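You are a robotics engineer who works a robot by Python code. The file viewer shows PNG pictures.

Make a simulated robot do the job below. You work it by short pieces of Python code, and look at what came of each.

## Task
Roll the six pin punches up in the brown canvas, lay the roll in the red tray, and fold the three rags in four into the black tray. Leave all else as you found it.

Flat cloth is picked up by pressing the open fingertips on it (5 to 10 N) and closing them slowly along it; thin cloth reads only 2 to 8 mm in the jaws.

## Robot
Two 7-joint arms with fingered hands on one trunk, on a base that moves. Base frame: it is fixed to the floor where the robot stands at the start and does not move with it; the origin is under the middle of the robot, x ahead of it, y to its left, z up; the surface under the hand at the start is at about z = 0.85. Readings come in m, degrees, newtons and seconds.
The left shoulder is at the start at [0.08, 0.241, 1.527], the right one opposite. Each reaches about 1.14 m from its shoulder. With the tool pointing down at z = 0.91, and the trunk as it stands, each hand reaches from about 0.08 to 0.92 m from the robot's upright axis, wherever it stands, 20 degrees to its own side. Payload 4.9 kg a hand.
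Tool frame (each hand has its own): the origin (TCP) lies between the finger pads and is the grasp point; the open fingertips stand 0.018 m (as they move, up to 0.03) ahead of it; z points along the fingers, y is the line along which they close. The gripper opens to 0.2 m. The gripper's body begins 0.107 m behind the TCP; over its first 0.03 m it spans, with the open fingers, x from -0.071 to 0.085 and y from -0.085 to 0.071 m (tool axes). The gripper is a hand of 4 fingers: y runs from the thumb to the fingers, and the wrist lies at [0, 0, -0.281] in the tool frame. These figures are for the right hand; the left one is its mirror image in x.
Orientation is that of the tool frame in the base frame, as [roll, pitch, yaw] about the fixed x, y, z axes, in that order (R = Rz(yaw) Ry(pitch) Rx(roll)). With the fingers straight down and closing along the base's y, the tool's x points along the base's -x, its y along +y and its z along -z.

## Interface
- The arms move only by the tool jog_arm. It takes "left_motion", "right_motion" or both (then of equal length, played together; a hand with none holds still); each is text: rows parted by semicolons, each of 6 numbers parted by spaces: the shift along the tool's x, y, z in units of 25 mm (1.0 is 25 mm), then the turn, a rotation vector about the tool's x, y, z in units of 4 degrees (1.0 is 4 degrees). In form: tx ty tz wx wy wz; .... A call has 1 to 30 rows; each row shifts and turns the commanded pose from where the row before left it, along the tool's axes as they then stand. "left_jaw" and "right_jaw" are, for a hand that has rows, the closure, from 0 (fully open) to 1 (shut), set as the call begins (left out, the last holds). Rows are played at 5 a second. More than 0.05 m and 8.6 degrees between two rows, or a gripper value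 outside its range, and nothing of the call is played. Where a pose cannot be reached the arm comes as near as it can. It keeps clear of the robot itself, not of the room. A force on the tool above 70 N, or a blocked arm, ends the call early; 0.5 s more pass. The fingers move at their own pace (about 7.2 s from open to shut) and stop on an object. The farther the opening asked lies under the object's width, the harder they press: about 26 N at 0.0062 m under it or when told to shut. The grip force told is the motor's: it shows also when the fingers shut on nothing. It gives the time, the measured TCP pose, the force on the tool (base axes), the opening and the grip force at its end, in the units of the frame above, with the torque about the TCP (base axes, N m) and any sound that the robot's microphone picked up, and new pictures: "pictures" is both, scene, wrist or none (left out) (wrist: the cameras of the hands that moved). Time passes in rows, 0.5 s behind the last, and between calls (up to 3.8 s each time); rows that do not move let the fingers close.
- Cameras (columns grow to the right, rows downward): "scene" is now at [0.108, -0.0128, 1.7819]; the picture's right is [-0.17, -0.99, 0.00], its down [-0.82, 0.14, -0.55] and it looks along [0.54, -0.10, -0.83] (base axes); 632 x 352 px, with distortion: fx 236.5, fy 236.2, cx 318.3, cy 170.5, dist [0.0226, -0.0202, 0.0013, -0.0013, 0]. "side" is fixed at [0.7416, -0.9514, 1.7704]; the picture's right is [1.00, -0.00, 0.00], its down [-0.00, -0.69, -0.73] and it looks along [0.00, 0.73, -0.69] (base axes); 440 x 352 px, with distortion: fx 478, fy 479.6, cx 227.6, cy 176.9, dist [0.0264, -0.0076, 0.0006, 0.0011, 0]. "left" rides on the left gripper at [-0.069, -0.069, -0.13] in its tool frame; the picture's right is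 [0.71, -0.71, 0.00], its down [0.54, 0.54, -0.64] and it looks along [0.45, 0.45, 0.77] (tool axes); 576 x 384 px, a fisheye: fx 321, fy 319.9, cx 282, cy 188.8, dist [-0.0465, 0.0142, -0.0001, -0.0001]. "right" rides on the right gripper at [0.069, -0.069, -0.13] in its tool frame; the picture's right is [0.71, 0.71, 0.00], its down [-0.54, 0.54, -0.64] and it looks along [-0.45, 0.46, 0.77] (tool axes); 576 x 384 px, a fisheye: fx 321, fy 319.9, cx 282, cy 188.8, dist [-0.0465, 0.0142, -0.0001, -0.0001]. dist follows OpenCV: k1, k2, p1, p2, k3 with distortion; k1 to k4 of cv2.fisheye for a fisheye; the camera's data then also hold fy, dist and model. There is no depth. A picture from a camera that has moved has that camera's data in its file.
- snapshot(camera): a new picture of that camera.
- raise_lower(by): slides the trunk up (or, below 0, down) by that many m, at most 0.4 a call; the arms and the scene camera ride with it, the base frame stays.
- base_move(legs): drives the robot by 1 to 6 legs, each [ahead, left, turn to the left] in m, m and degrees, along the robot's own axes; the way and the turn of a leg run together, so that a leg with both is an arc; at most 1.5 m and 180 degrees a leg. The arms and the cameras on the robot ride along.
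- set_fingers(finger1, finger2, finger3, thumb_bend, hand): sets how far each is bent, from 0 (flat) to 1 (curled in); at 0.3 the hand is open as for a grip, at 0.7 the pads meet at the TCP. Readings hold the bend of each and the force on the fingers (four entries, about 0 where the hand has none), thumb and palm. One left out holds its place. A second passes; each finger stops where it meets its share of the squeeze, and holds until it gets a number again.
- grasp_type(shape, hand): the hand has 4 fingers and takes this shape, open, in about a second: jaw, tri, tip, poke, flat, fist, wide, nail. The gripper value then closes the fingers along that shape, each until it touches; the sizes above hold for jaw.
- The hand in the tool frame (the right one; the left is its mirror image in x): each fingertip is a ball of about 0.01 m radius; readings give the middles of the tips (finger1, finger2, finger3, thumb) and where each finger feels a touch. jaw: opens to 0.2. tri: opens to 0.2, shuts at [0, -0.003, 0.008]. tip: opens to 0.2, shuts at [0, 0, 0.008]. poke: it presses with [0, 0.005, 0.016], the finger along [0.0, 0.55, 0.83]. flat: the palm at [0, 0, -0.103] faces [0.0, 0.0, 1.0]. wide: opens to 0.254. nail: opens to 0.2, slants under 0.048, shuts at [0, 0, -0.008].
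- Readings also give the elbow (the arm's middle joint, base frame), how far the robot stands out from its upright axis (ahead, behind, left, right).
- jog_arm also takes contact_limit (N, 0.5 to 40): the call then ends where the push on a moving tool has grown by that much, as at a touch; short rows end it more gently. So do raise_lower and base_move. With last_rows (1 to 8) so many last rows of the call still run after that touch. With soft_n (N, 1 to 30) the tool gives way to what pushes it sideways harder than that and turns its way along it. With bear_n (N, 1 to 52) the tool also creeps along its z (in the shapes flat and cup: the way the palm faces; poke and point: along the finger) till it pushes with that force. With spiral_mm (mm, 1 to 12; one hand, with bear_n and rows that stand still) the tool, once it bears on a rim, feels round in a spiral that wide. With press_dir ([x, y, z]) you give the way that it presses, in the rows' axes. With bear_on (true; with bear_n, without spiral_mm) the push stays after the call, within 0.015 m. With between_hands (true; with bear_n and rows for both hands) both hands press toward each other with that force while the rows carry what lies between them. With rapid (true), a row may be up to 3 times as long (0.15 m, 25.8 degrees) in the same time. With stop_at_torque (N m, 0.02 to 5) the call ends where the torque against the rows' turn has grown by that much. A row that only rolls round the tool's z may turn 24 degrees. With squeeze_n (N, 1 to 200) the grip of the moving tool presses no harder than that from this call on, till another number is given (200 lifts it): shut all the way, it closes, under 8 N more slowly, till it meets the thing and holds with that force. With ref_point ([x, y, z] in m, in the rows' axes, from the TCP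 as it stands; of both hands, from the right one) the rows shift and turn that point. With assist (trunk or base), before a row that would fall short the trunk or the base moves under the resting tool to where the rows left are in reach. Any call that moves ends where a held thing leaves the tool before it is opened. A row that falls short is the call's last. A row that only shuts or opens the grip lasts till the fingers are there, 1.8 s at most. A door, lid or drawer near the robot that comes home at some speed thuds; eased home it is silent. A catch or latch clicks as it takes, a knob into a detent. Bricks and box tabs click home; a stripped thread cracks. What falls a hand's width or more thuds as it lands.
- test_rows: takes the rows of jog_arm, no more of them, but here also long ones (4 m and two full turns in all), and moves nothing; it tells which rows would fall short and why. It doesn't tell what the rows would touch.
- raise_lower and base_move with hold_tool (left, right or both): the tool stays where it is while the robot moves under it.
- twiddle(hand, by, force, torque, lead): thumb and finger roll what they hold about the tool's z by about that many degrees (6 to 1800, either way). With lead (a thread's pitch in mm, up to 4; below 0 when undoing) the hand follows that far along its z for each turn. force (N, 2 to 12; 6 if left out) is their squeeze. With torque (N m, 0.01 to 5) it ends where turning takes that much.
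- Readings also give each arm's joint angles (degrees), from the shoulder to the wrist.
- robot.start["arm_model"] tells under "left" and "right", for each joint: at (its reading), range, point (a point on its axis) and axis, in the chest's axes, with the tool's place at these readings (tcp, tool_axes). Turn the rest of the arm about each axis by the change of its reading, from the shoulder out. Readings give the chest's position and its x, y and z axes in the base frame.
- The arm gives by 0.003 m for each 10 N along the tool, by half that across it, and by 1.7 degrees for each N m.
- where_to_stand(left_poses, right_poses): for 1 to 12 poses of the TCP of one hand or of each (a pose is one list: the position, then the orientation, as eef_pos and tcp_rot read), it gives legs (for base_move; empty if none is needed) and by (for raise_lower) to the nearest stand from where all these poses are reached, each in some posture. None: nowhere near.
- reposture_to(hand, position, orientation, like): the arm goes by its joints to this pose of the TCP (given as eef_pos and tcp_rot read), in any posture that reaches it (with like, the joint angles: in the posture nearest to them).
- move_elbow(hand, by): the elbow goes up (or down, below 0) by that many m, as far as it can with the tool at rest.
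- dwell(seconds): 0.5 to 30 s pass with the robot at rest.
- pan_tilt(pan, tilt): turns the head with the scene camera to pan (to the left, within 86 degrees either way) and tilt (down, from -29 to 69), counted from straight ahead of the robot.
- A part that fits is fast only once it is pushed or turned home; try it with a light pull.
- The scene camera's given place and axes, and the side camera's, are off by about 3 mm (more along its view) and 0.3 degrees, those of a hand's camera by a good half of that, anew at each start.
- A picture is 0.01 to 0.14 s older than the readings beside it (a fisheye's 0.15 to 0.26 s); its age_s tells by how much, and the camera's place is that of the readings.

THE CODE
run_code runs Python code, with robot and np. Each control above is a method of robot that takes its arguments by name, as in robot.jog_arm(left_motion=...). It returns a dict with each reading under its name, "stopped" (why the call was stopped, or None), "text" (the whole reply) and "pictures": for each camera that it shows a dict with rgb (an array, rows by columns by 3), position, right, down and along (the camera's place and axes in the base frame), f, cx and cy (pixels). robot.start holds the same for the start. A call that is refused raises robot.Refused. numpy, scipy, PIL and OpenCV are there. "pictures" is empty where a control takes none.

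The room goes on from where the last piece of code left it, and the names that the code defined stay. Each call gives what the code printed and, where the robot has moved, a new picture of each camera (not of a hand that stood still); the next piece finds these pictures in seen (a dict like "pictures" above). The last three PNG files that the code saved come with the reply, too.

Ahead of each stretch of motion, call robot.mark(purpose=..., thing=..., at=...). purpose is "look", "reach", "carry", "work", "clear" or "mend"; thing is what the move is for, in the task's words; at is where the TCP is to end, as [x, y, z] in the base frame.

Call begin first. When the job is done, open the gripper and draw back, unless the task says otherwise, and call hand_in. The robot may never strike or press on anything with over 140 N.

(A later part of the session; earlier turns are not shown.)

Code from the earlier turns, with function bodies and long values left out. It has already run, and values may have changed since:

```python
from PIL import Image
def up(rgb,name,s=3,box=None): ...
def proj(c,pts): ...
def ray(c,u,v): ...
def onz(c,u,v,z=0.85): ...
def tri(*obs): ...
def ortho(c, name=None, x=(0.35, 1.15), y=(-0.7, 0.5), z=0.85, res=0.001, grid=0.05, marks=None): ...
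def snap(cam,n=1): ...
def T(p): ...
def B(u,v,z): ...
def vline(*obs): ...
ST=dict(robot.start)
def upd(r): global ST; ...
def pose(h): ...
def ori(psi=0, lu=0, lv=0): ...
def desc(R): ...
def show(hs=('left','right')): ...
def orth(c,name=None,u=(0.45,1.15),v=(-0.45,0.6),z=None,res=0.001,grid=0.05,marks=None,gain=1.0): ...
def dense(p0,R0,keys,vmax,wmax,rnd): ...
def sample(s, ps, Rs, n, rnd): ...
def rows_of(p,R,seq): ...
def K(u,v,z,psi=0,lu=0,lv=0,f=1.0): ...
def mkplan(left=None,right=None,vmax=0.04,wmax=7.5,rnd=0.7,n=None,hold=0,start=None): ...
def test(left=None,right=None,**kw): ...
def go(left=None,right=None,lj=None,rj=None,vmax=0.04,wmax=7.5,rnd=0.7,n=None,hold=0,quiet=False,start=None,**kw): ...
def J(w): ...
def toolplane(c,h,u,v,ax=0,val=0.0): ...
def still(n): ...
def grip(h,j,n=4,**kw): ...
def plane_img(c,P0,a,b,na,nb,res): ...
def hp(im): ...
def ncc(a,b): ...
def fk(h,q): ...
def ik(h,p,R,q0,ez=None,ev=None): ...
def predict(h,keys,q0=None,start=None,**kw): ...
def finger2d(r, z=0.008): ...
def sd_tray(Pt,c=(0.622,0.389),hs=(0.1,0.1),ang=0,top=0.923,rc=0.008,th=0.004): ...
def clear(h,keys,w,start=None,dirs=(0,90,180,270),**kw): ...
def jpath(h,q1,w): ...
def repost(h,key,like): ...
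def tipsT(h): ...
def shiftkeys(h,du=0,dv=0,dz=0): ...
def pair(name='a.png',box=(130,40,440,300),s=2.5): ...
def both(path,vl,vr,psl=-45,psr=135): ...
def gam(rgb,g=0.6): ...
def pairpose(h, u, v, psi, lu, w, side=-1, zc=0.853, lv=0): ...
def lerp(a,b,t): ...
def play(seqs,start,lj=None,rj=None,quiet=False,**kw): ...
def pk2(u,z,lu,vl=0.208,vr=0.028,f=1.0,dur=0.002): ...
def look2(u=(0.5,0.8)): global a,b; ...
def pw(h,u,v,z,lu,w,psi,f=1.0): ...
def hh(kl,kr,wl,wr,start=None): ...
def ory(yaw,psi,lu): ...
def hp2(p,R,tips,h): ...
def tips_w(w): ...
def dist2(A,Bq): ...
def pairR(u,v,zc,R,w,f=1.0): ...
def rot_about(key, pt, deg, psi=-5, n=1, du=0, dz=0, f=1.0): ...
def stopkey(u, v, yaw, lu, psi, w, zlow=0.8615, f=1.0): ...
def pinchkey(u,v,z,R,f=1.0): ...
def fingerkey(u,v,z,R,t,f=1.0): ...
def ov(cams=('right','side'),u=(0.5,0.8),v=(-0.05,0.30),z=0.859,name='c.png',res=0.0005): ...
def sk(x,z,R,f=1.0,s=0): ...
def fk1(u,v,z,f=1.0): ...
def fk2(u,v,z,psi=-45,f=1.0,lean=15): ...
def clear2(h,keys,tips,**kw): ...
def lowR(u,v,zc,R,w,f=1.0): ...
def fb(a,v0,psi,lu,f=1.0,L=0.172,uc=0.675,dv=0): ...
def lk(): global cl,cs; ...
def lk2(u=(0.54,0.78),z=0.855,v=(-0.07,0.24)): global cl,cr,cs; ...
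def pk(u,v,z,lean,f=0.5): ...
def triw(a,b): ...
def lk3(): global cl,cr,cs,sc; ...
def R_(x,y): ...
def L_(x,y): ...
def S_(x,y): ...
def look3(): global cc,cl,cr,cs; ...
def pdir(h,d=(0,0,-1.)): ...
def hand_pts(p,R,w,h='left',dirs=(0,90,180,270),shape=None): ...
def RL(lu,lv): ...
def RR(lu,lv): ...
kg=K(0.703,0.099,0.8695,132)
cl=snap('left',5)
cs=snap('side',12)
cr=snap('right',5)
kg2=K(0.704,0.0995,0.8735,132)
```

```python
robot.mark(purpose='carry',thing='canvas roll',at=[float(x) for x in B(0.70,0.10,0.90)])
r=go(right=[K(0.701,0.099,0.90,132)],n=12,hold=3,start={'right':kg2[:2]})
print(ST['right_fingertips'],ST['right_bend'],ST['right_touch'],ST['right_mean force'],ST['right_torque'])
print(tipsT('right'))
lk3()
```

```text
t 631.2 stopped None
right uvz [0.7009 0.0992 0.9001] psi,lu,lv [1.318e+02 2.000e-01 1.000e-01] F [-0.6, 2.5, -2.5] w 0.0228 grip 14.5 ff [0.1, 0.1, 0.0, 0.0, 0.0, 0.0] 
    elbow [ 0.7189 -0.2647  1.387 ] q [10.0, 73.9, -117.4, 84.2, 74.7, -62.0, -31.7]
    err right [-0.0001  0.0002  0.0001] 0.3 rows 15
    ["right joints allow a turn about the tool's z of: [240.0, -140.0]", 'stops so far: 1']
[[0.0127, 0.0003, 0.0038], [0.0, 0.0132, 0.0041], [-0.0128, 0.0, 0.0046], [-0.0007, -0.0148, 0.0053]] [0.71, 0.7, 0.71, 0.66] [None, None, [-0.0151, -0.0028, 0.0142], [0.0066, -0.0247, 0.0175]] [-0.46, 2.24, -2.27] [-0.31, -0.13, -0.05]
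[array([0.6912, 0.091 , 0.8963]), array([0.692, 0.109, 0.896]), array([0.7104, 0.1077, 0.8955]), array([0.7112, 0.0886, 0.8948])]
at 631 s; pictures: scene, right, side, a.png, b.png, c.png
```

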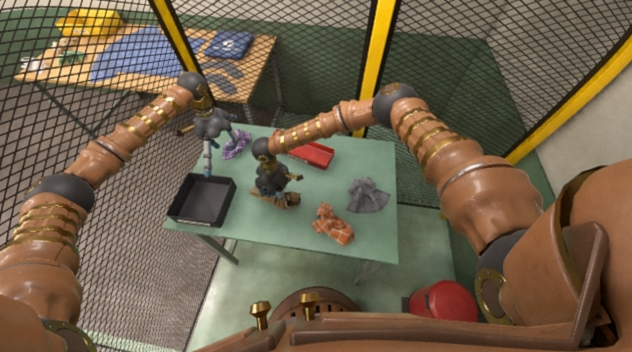

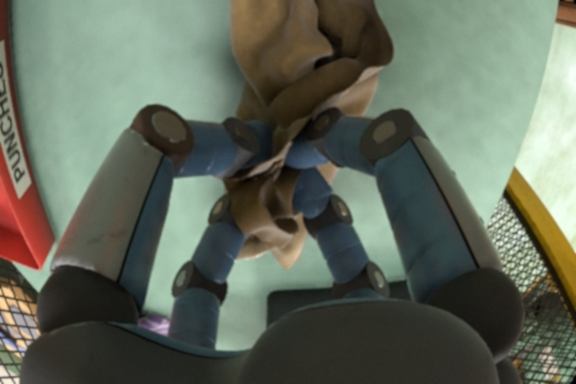

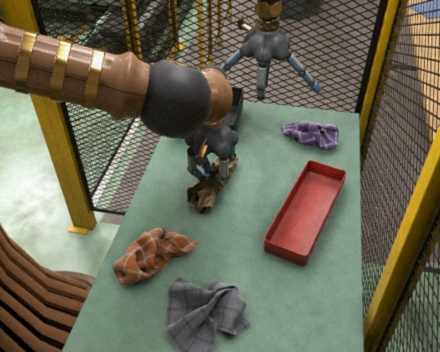

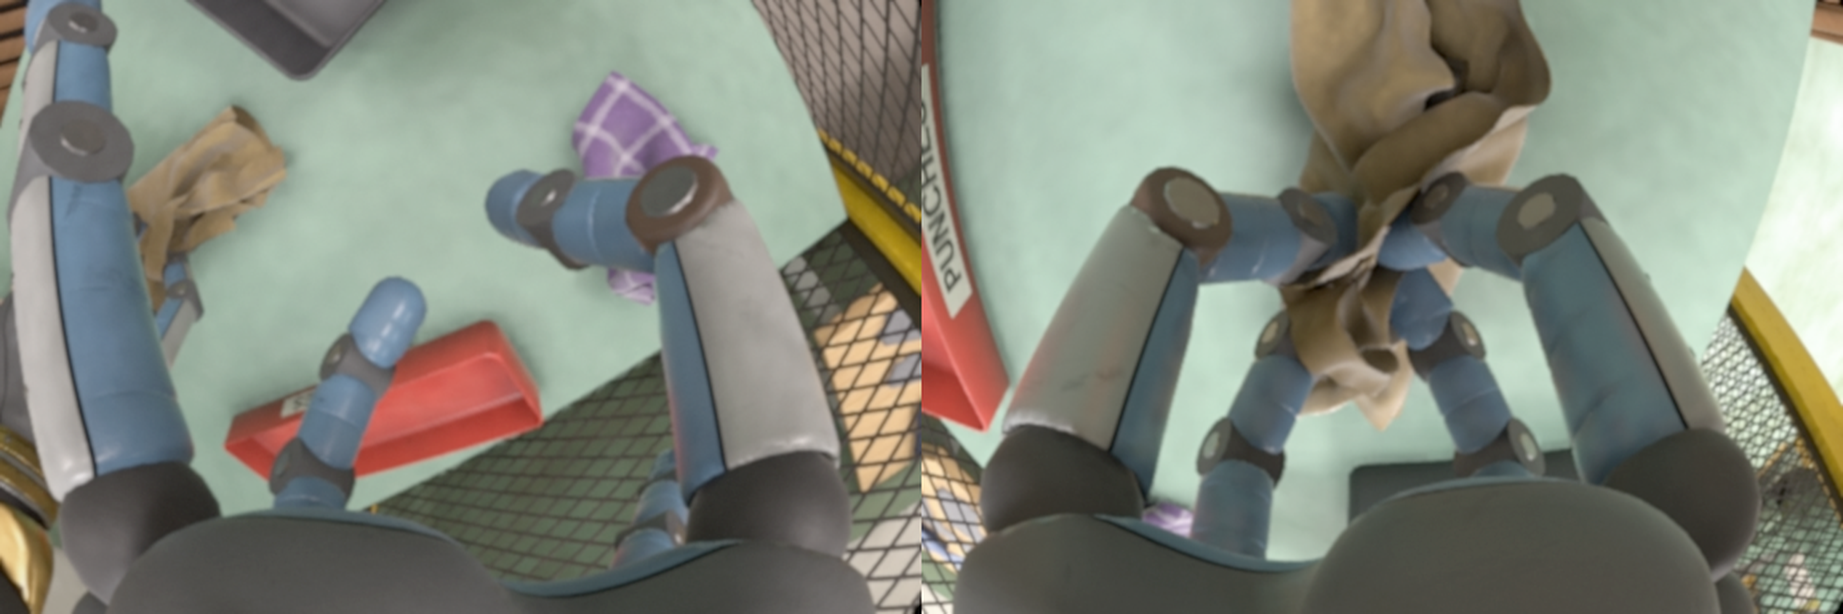

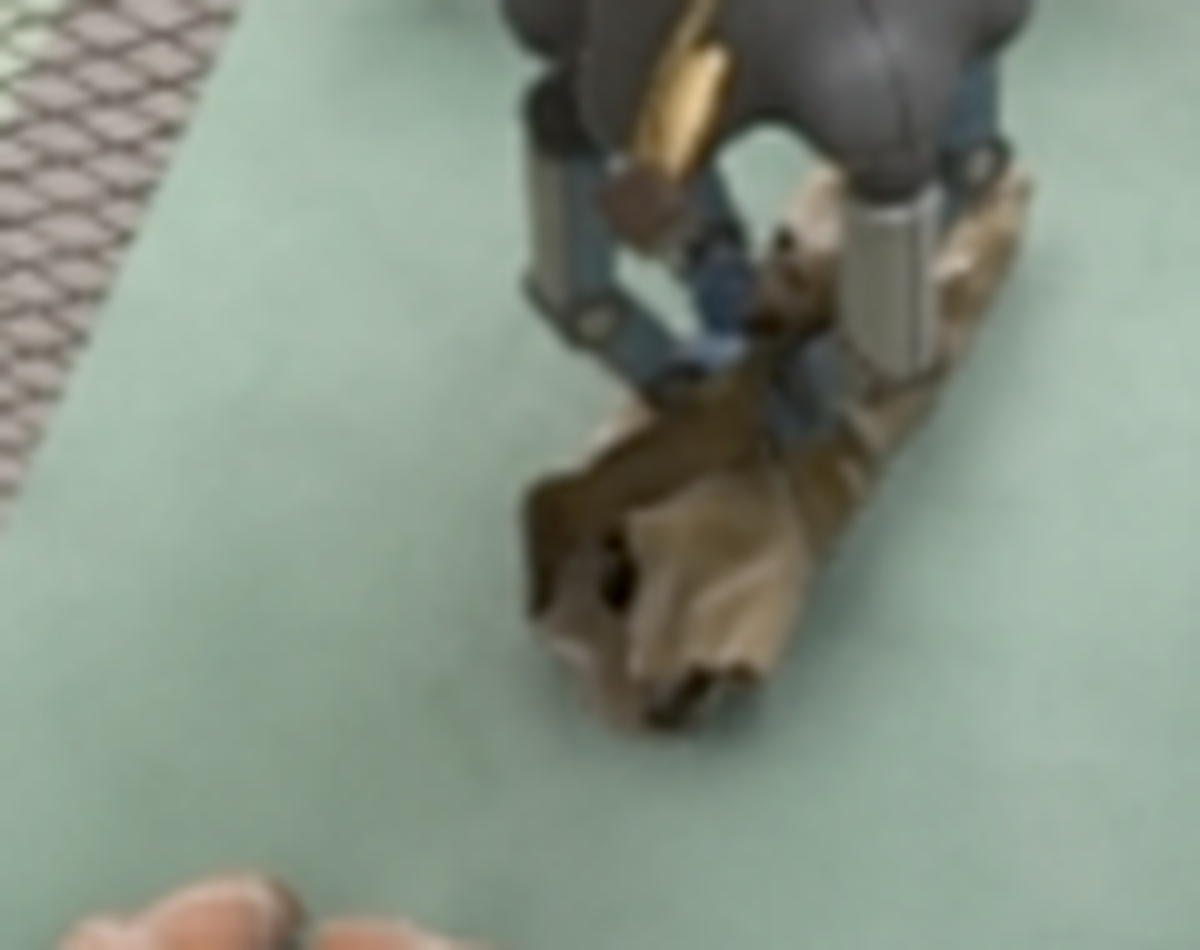

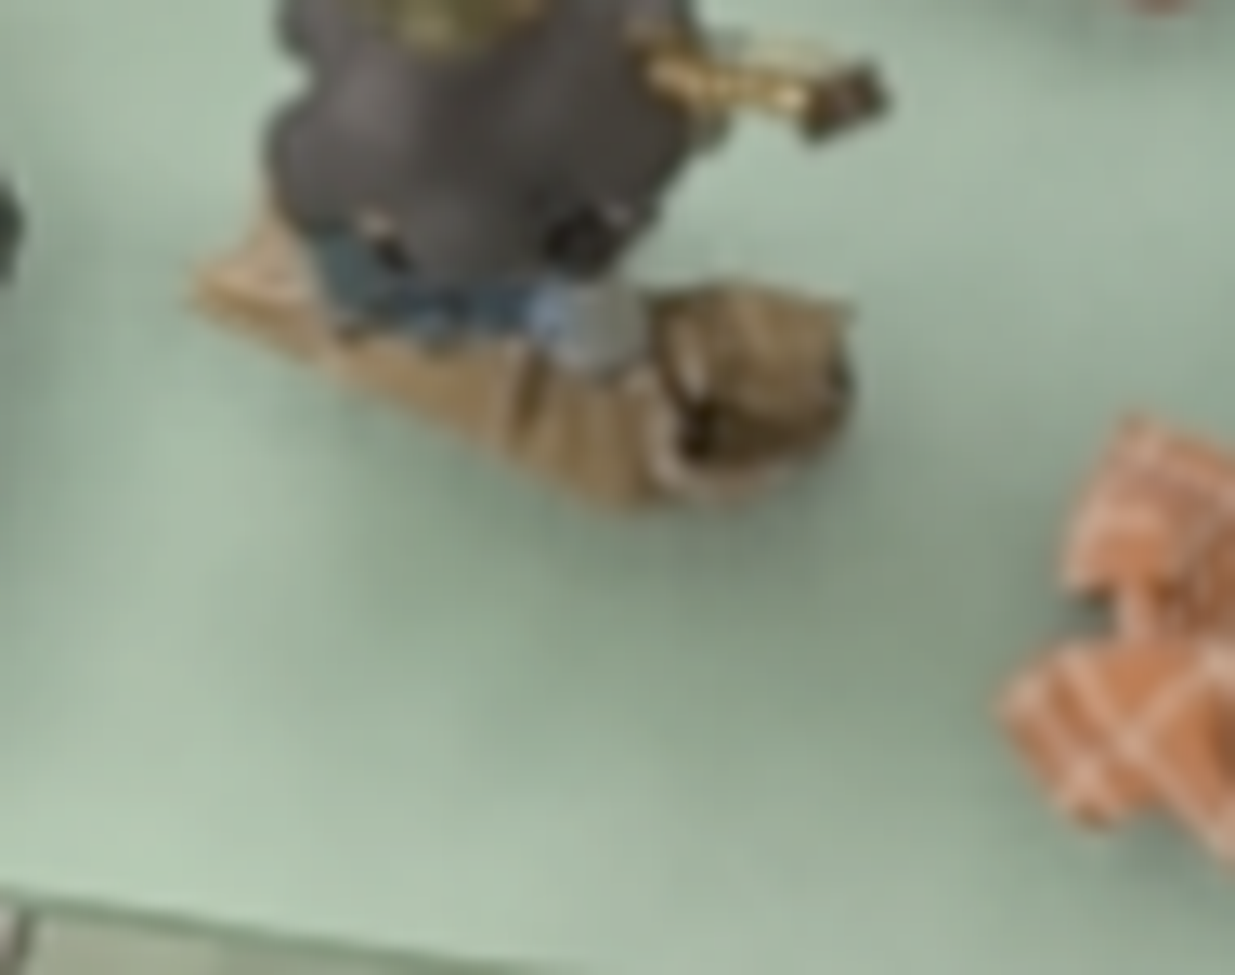

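```python
r=go(right=[K(0.699,0.099,0.916,132)],n=9,hold=3)
print(ST['right_fingertips'],ST['right_bend'],ST['right_mean force'],ST['right_torque'])
lk3()
```

```text
t 633.7 stopped None
right uvz [0.6995 0.0994 0.9152] psi,lu,lv [1.318e+02 2.000e-01 1.000e-01] F [0.5, 1.1, -2.2] w 0.0198 grip 26.0 ff [0.1, 0.1, 0.0, 0.1, 0.1, 0.0] 
    elbow [ 0.7232 -0.266   1.399 ] q [10.2, 75.6, -117.4, 86.1, 75.7, -62.4, -30.9]
    err right [ 0.0005  0.0004 -0.0008] 0.3 rows 12
    ["right joints allow a turn about the tool's z of: [240.0, -140.0]", 'stops so far: 1']
[[0.0125, 0.0001, 0.0039], [0.0005, 0.0132, 0.0049], [-0.012, 0.0003, 0.004], [-0.0004, -0.0138, 0.0054]] [0.71, 0.7, 0.71, 0.66] [0.47, 1.09, -2.31] [-0.01, 0.12, 0.0]
at 634 s; pictures: scene, right, side, a.png, b.png, c.png
```

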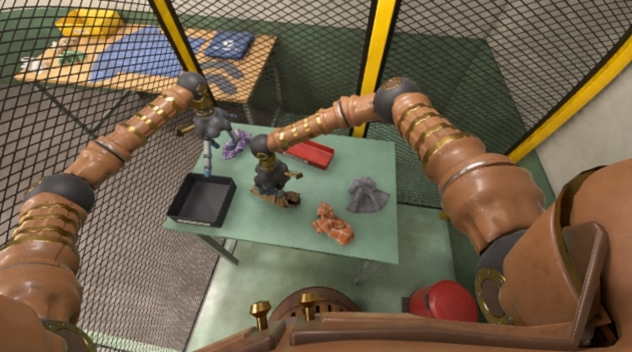

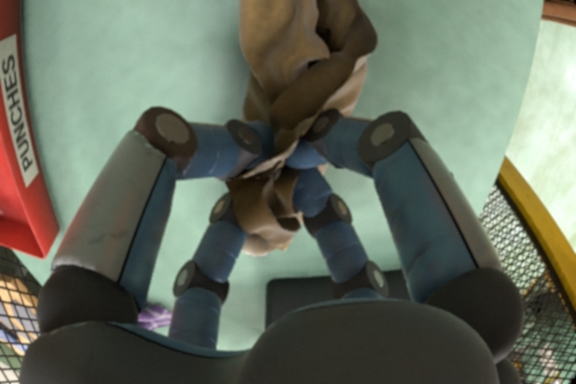

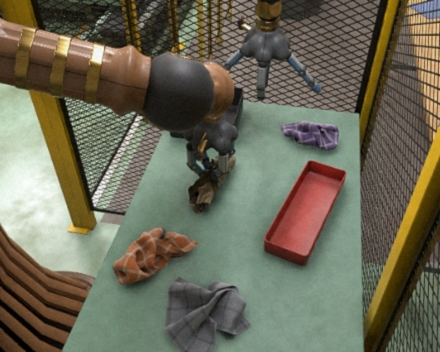

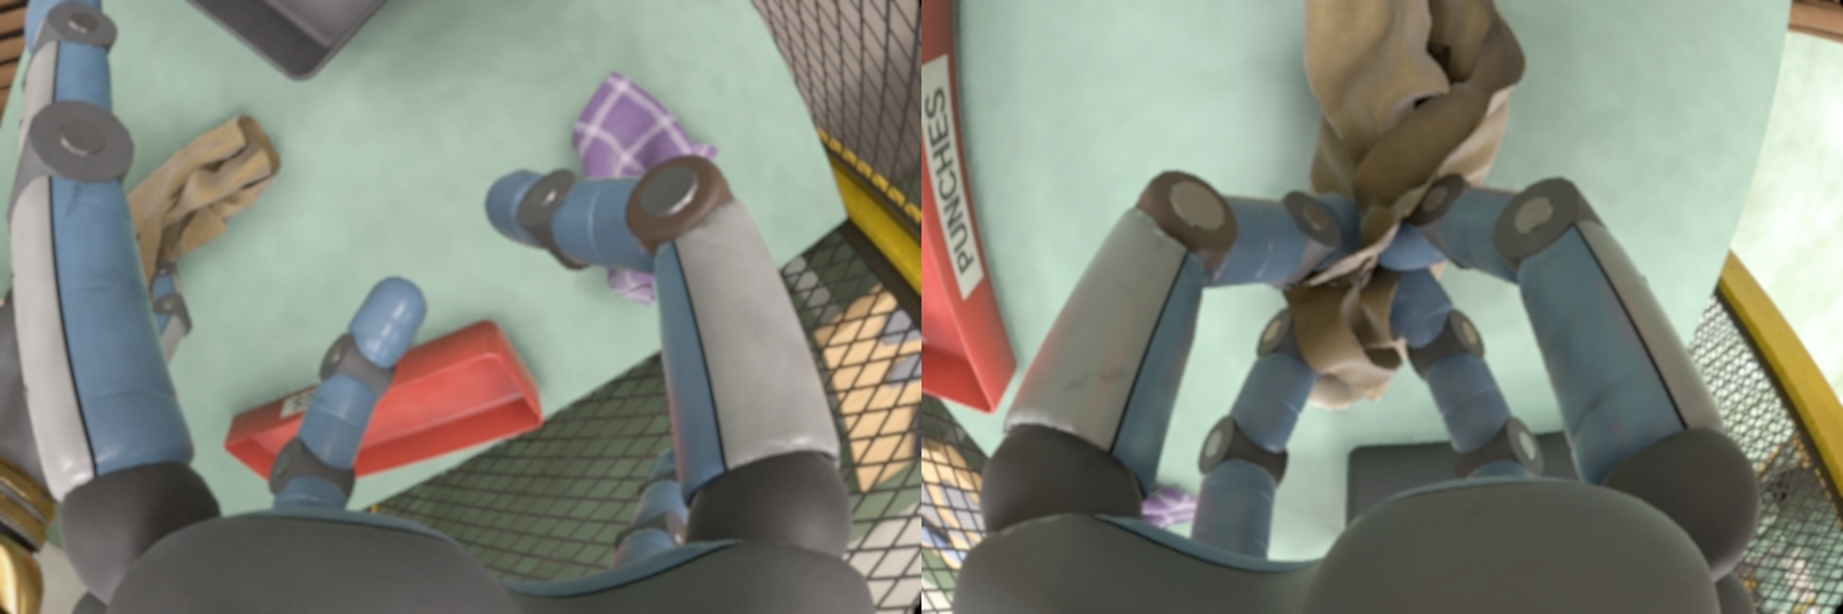

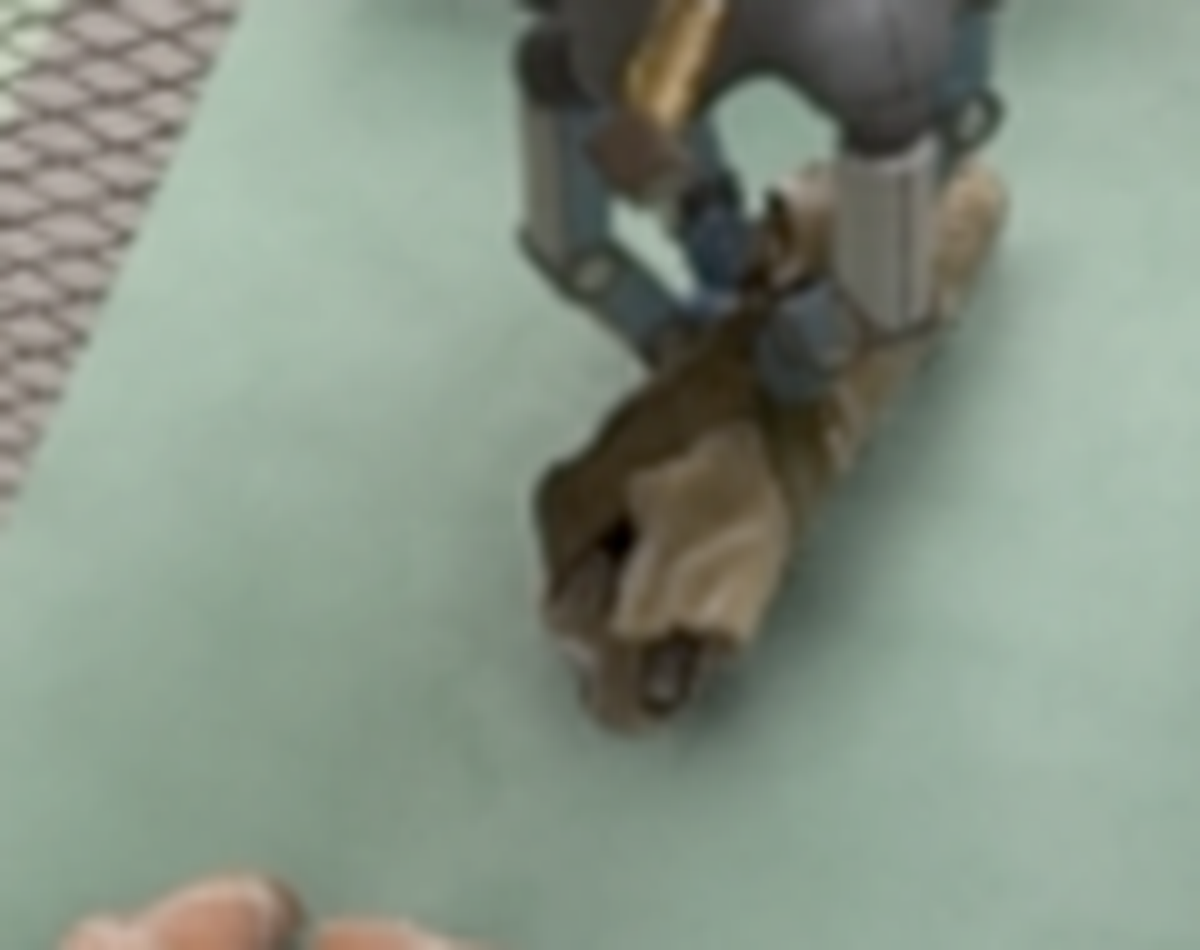

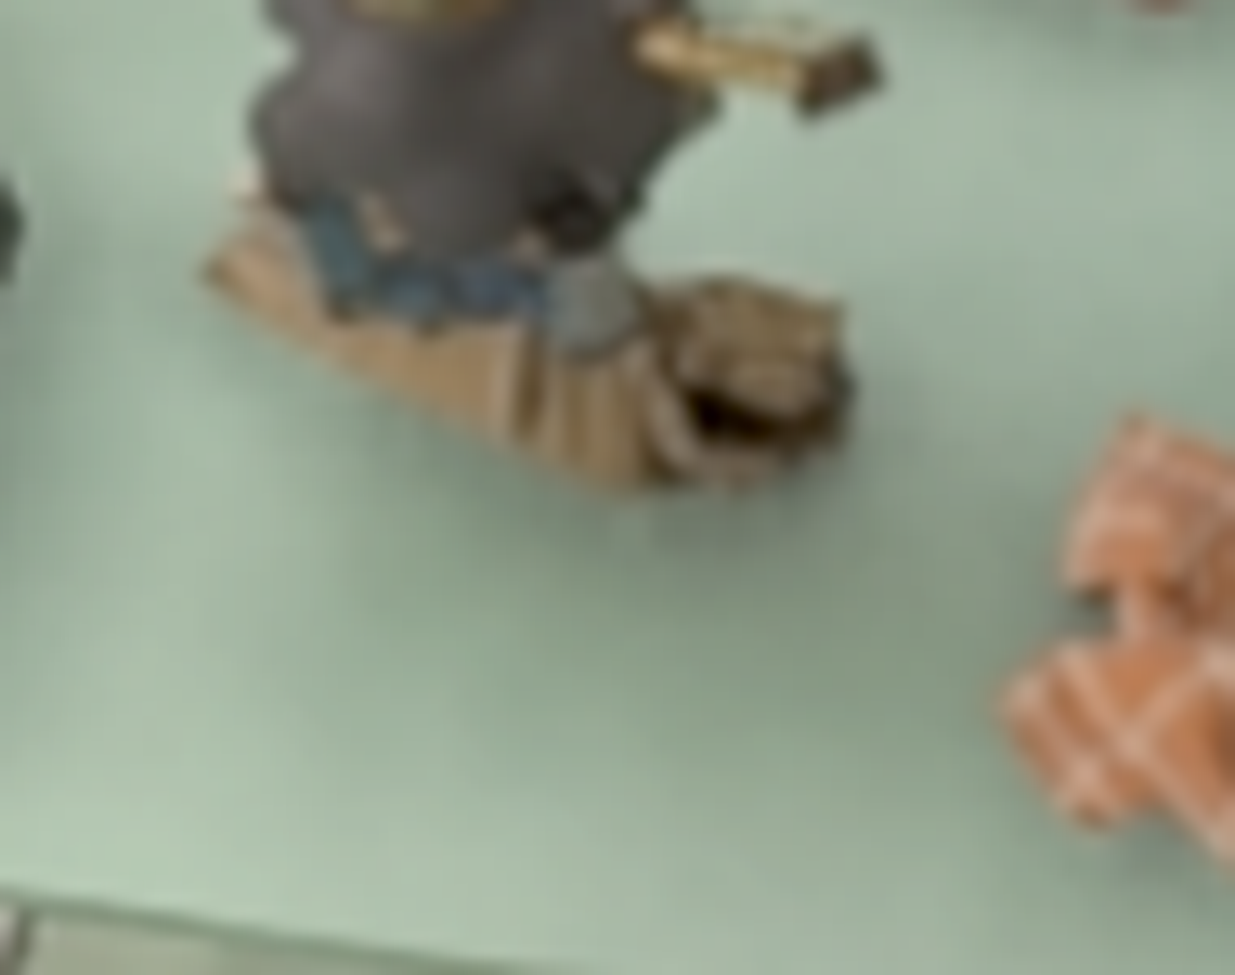

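```python
cs=snap('side',30);sc=snap('scene',30)
up(gam(cs['rgb'],0.55),'a.png',20,(180,165,235,220))
up(gam(sc['rgb'],0.55),'b.png',20,(270,180,315,220))
Image.fromarray(np.hstack([orth(c,None,u=(0.62,0.80),v=(-0.04,0.28),z=0.865,res=0.0005,gain=1.5,grid=0.02,marks=tipsT('right')) for c in (cl,cr,cs)])).save('c.png')
for z in (0.855,0.865,0.875): print(z,onz(cs,135+67,140+67,z),onz(cs,135+63,140+73,z))
```

```text
0.855 [ 0.67728867 -0.09775374  0.855     ] [ 0.66772202 -0.11877146  0.855     ]
0.865 [ 0.67799122 -0.10707913  0.865     ] [ 0.66852907 -0.12786724  0.865     ]
0.875 [ 0.67869377 -0.11640452  0.875     ] [ 0.66933613 -0.13696303  0.875     ]
at 634 s; pictures: a.png, b.png, c.png
```

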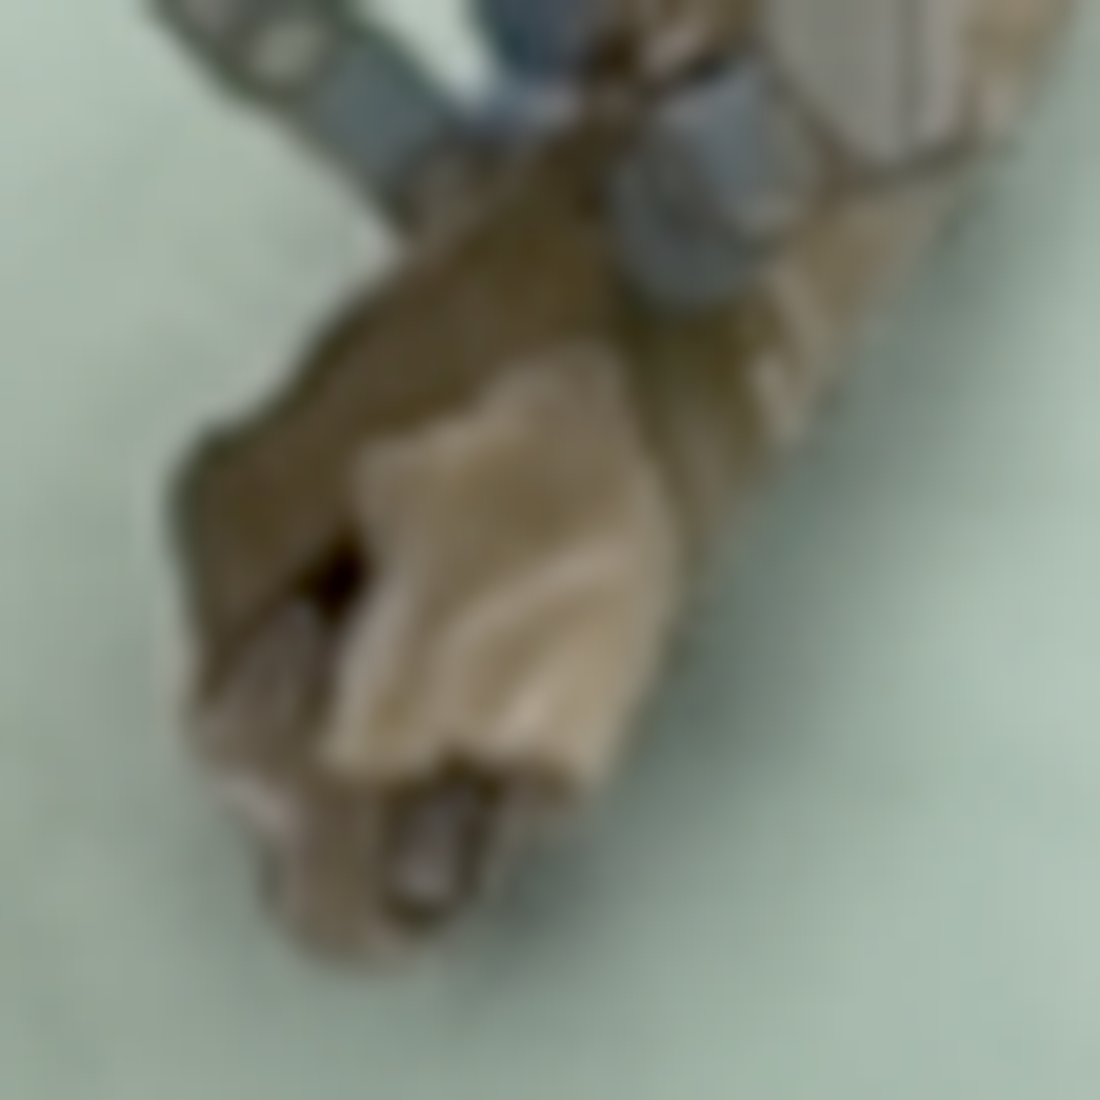

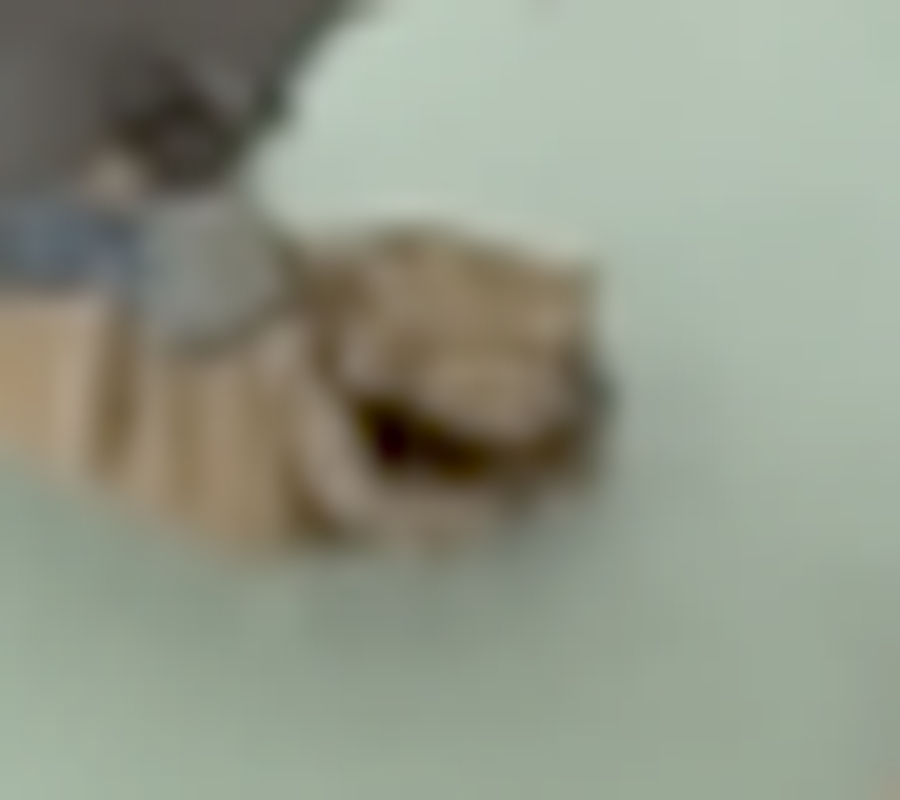

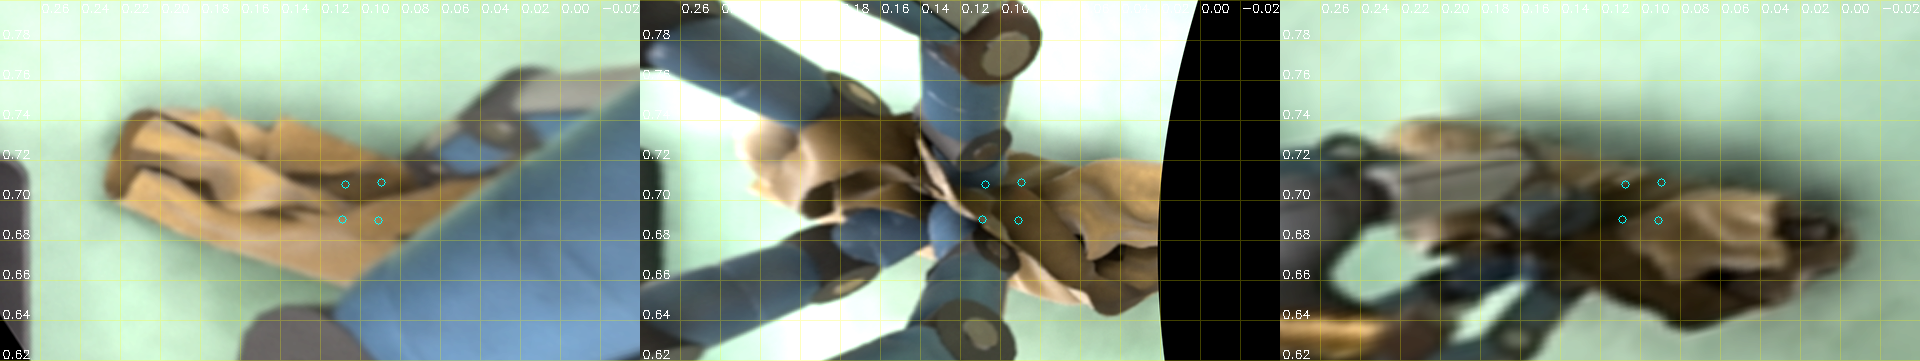

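```python
r=go(right=[K(0.699,0.097,0.932,132)],n=9,hold=3)
print(ST['right_fingertips'],ST['right_bend'],ST['right_mean force'],ST['right_torque'])
lk3()
```

```text
t 636.2 stopped None
right uvz [0.6988 0.0964 0.9318] psi,lu,lv [132.2  -0.3   0. ] F [0.3, 2.2, -7.5] w 0.0198 grip 25.5 ff [0.0, 0.0, 0.0, 0.0, 0.0, 0.1] 
    elbow [ 0.7274 -0.2723  1.409 ] q [11.1, 76.9, -116.9, 88.6, 75.4, -63.5, -30.0]
    err right [-0.0002 -0.0006 -0.0002] 0.35 rows 12
    ["right joints allow a turn about the tool's z of: [240.0, -140.0]", 'stops so far: 1']
[[0.0125, 0.0001, 0.0039], [0.0005, 0.0132, 0.0049], [-0.012, 0.0003, 0.004], [-0.0004, -0.0138, 0.0054]] [0.71, 0.7, 0.71, 0.66] [-0.1, 1.7, -7.21] [-0.23, 0.05, -0.01]
at 636 s; pictures: scene, right, side, a.png, b.png, c.png
```

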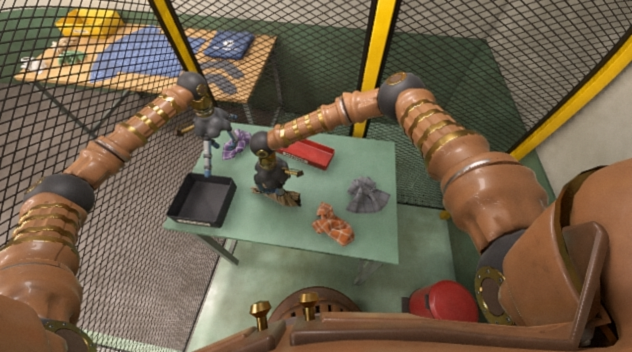

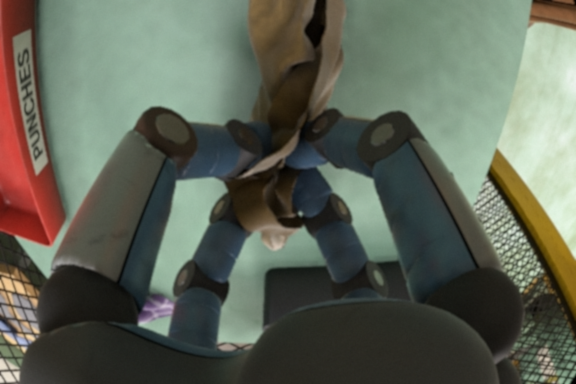

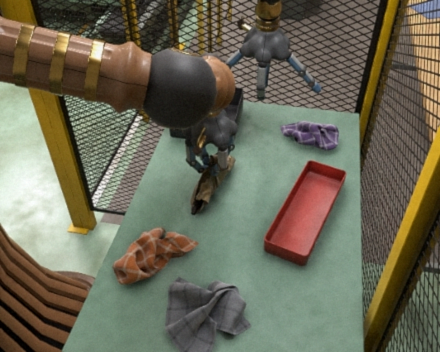

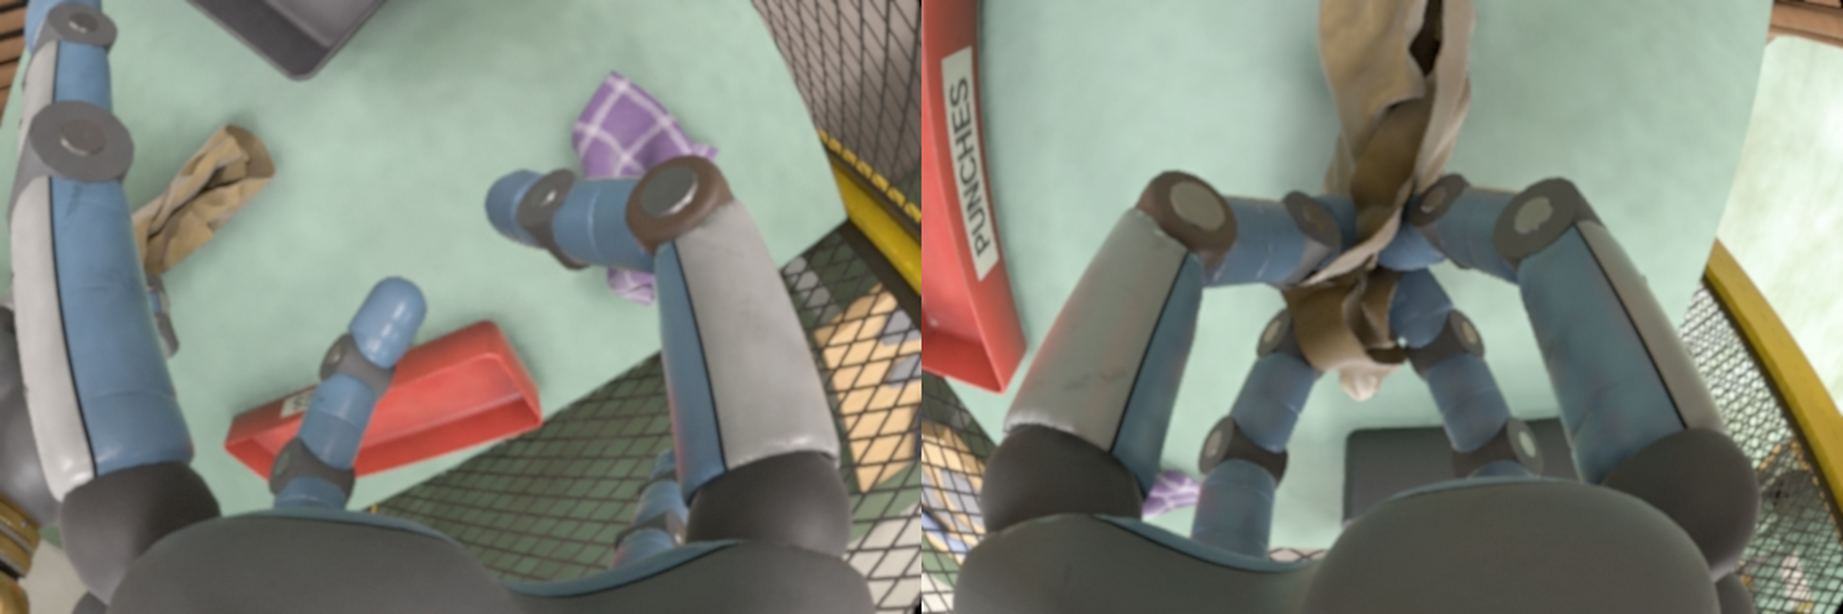

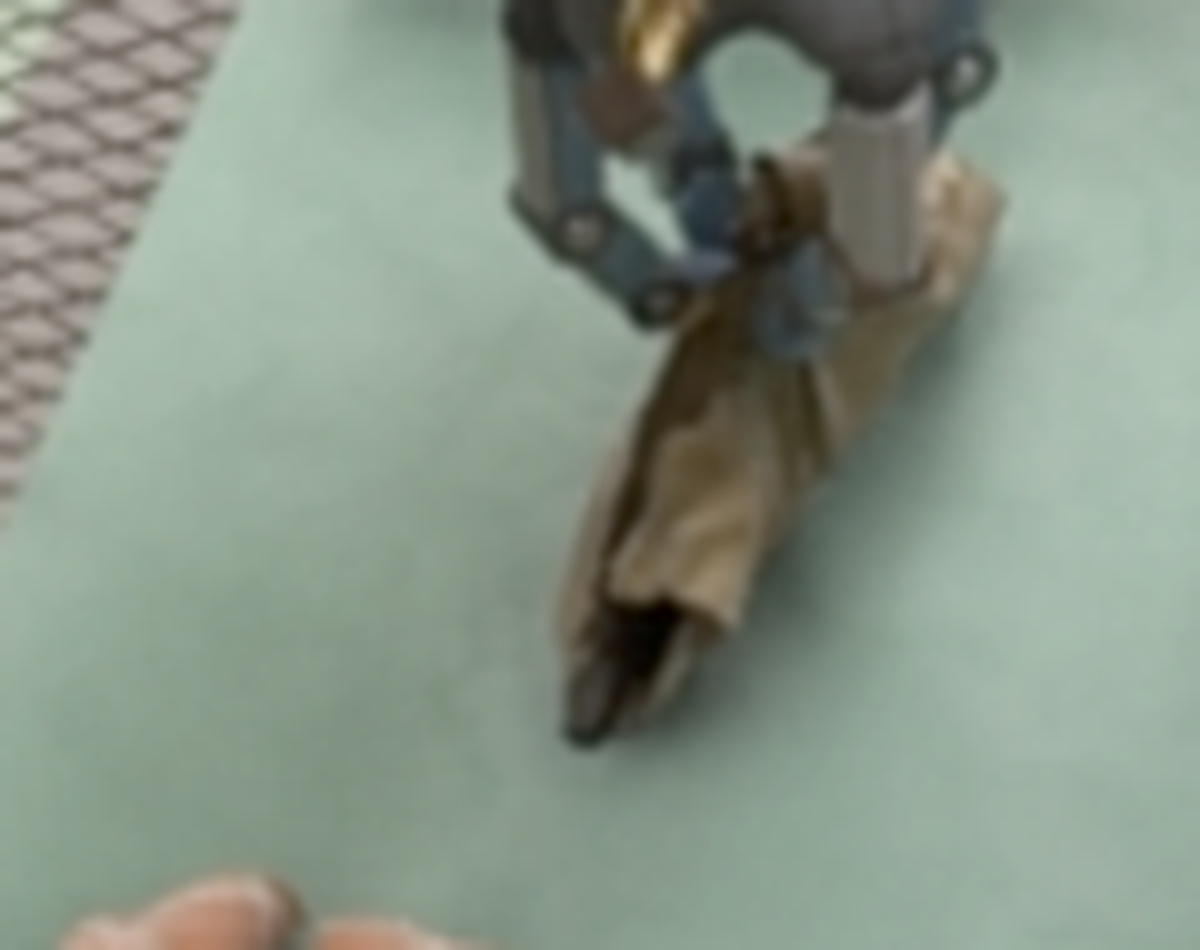

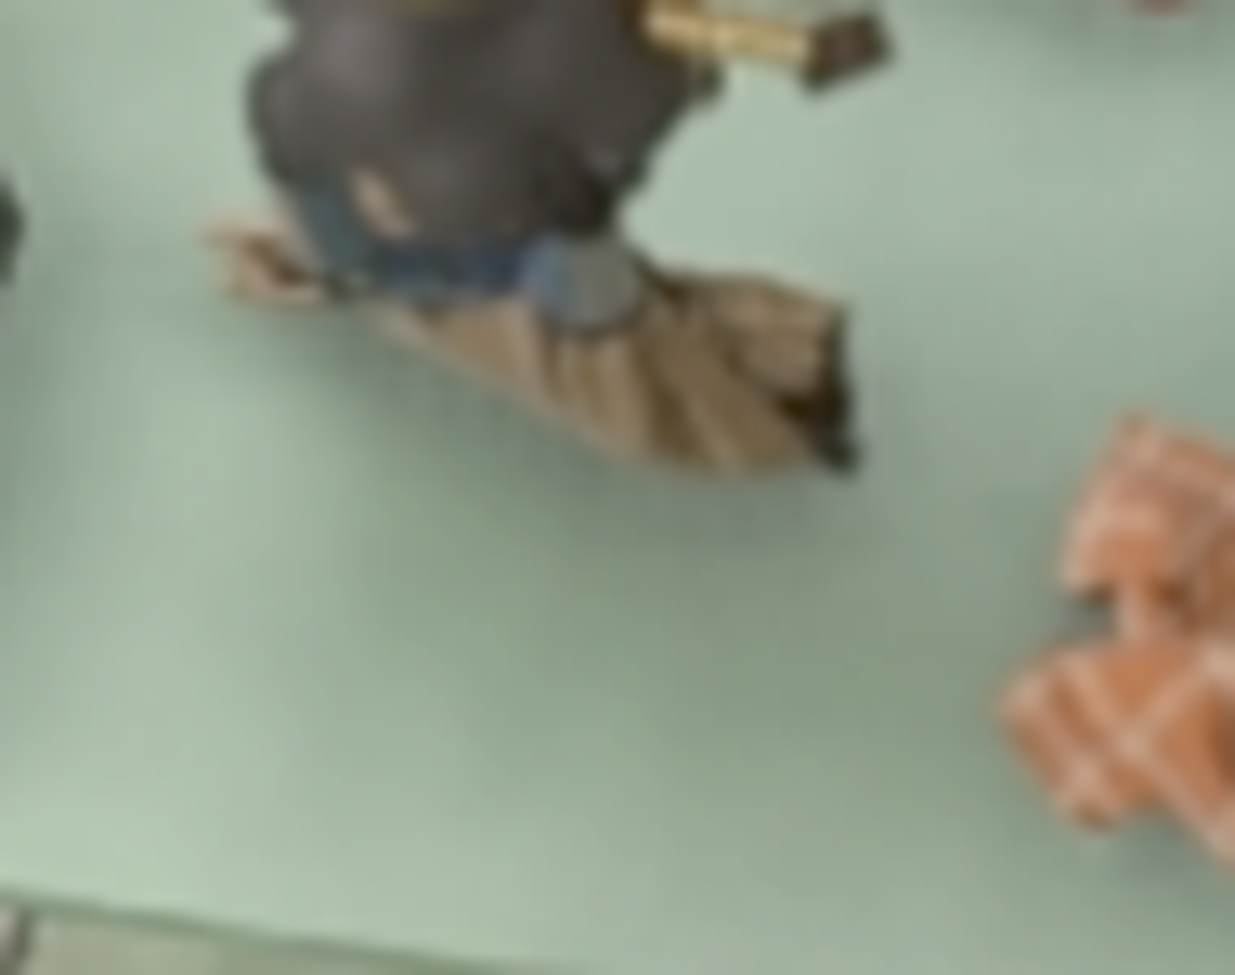

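```python
cs=snap('side',30);sc=snap('scene',30);cl=snap('left',6)
up(gam(cs['rgb'],0.55),'a.png',14,(180,148,245,222))
up(gam(sc['rgb'],0.55),'b.png',18,(245,180,310,215))
up(gam(cl['rgb'],0.55),'c.png',9,(70,65,190,185))
print(tri((cs,193.6,212.8),(sc,299.6,205.2)))
```

```text
(array([ 0.66079769, -0.11822482,  0.86038193]), [0.0054, 0.0054])
at 636 s; pictures: a.png, b.png, c.png
```

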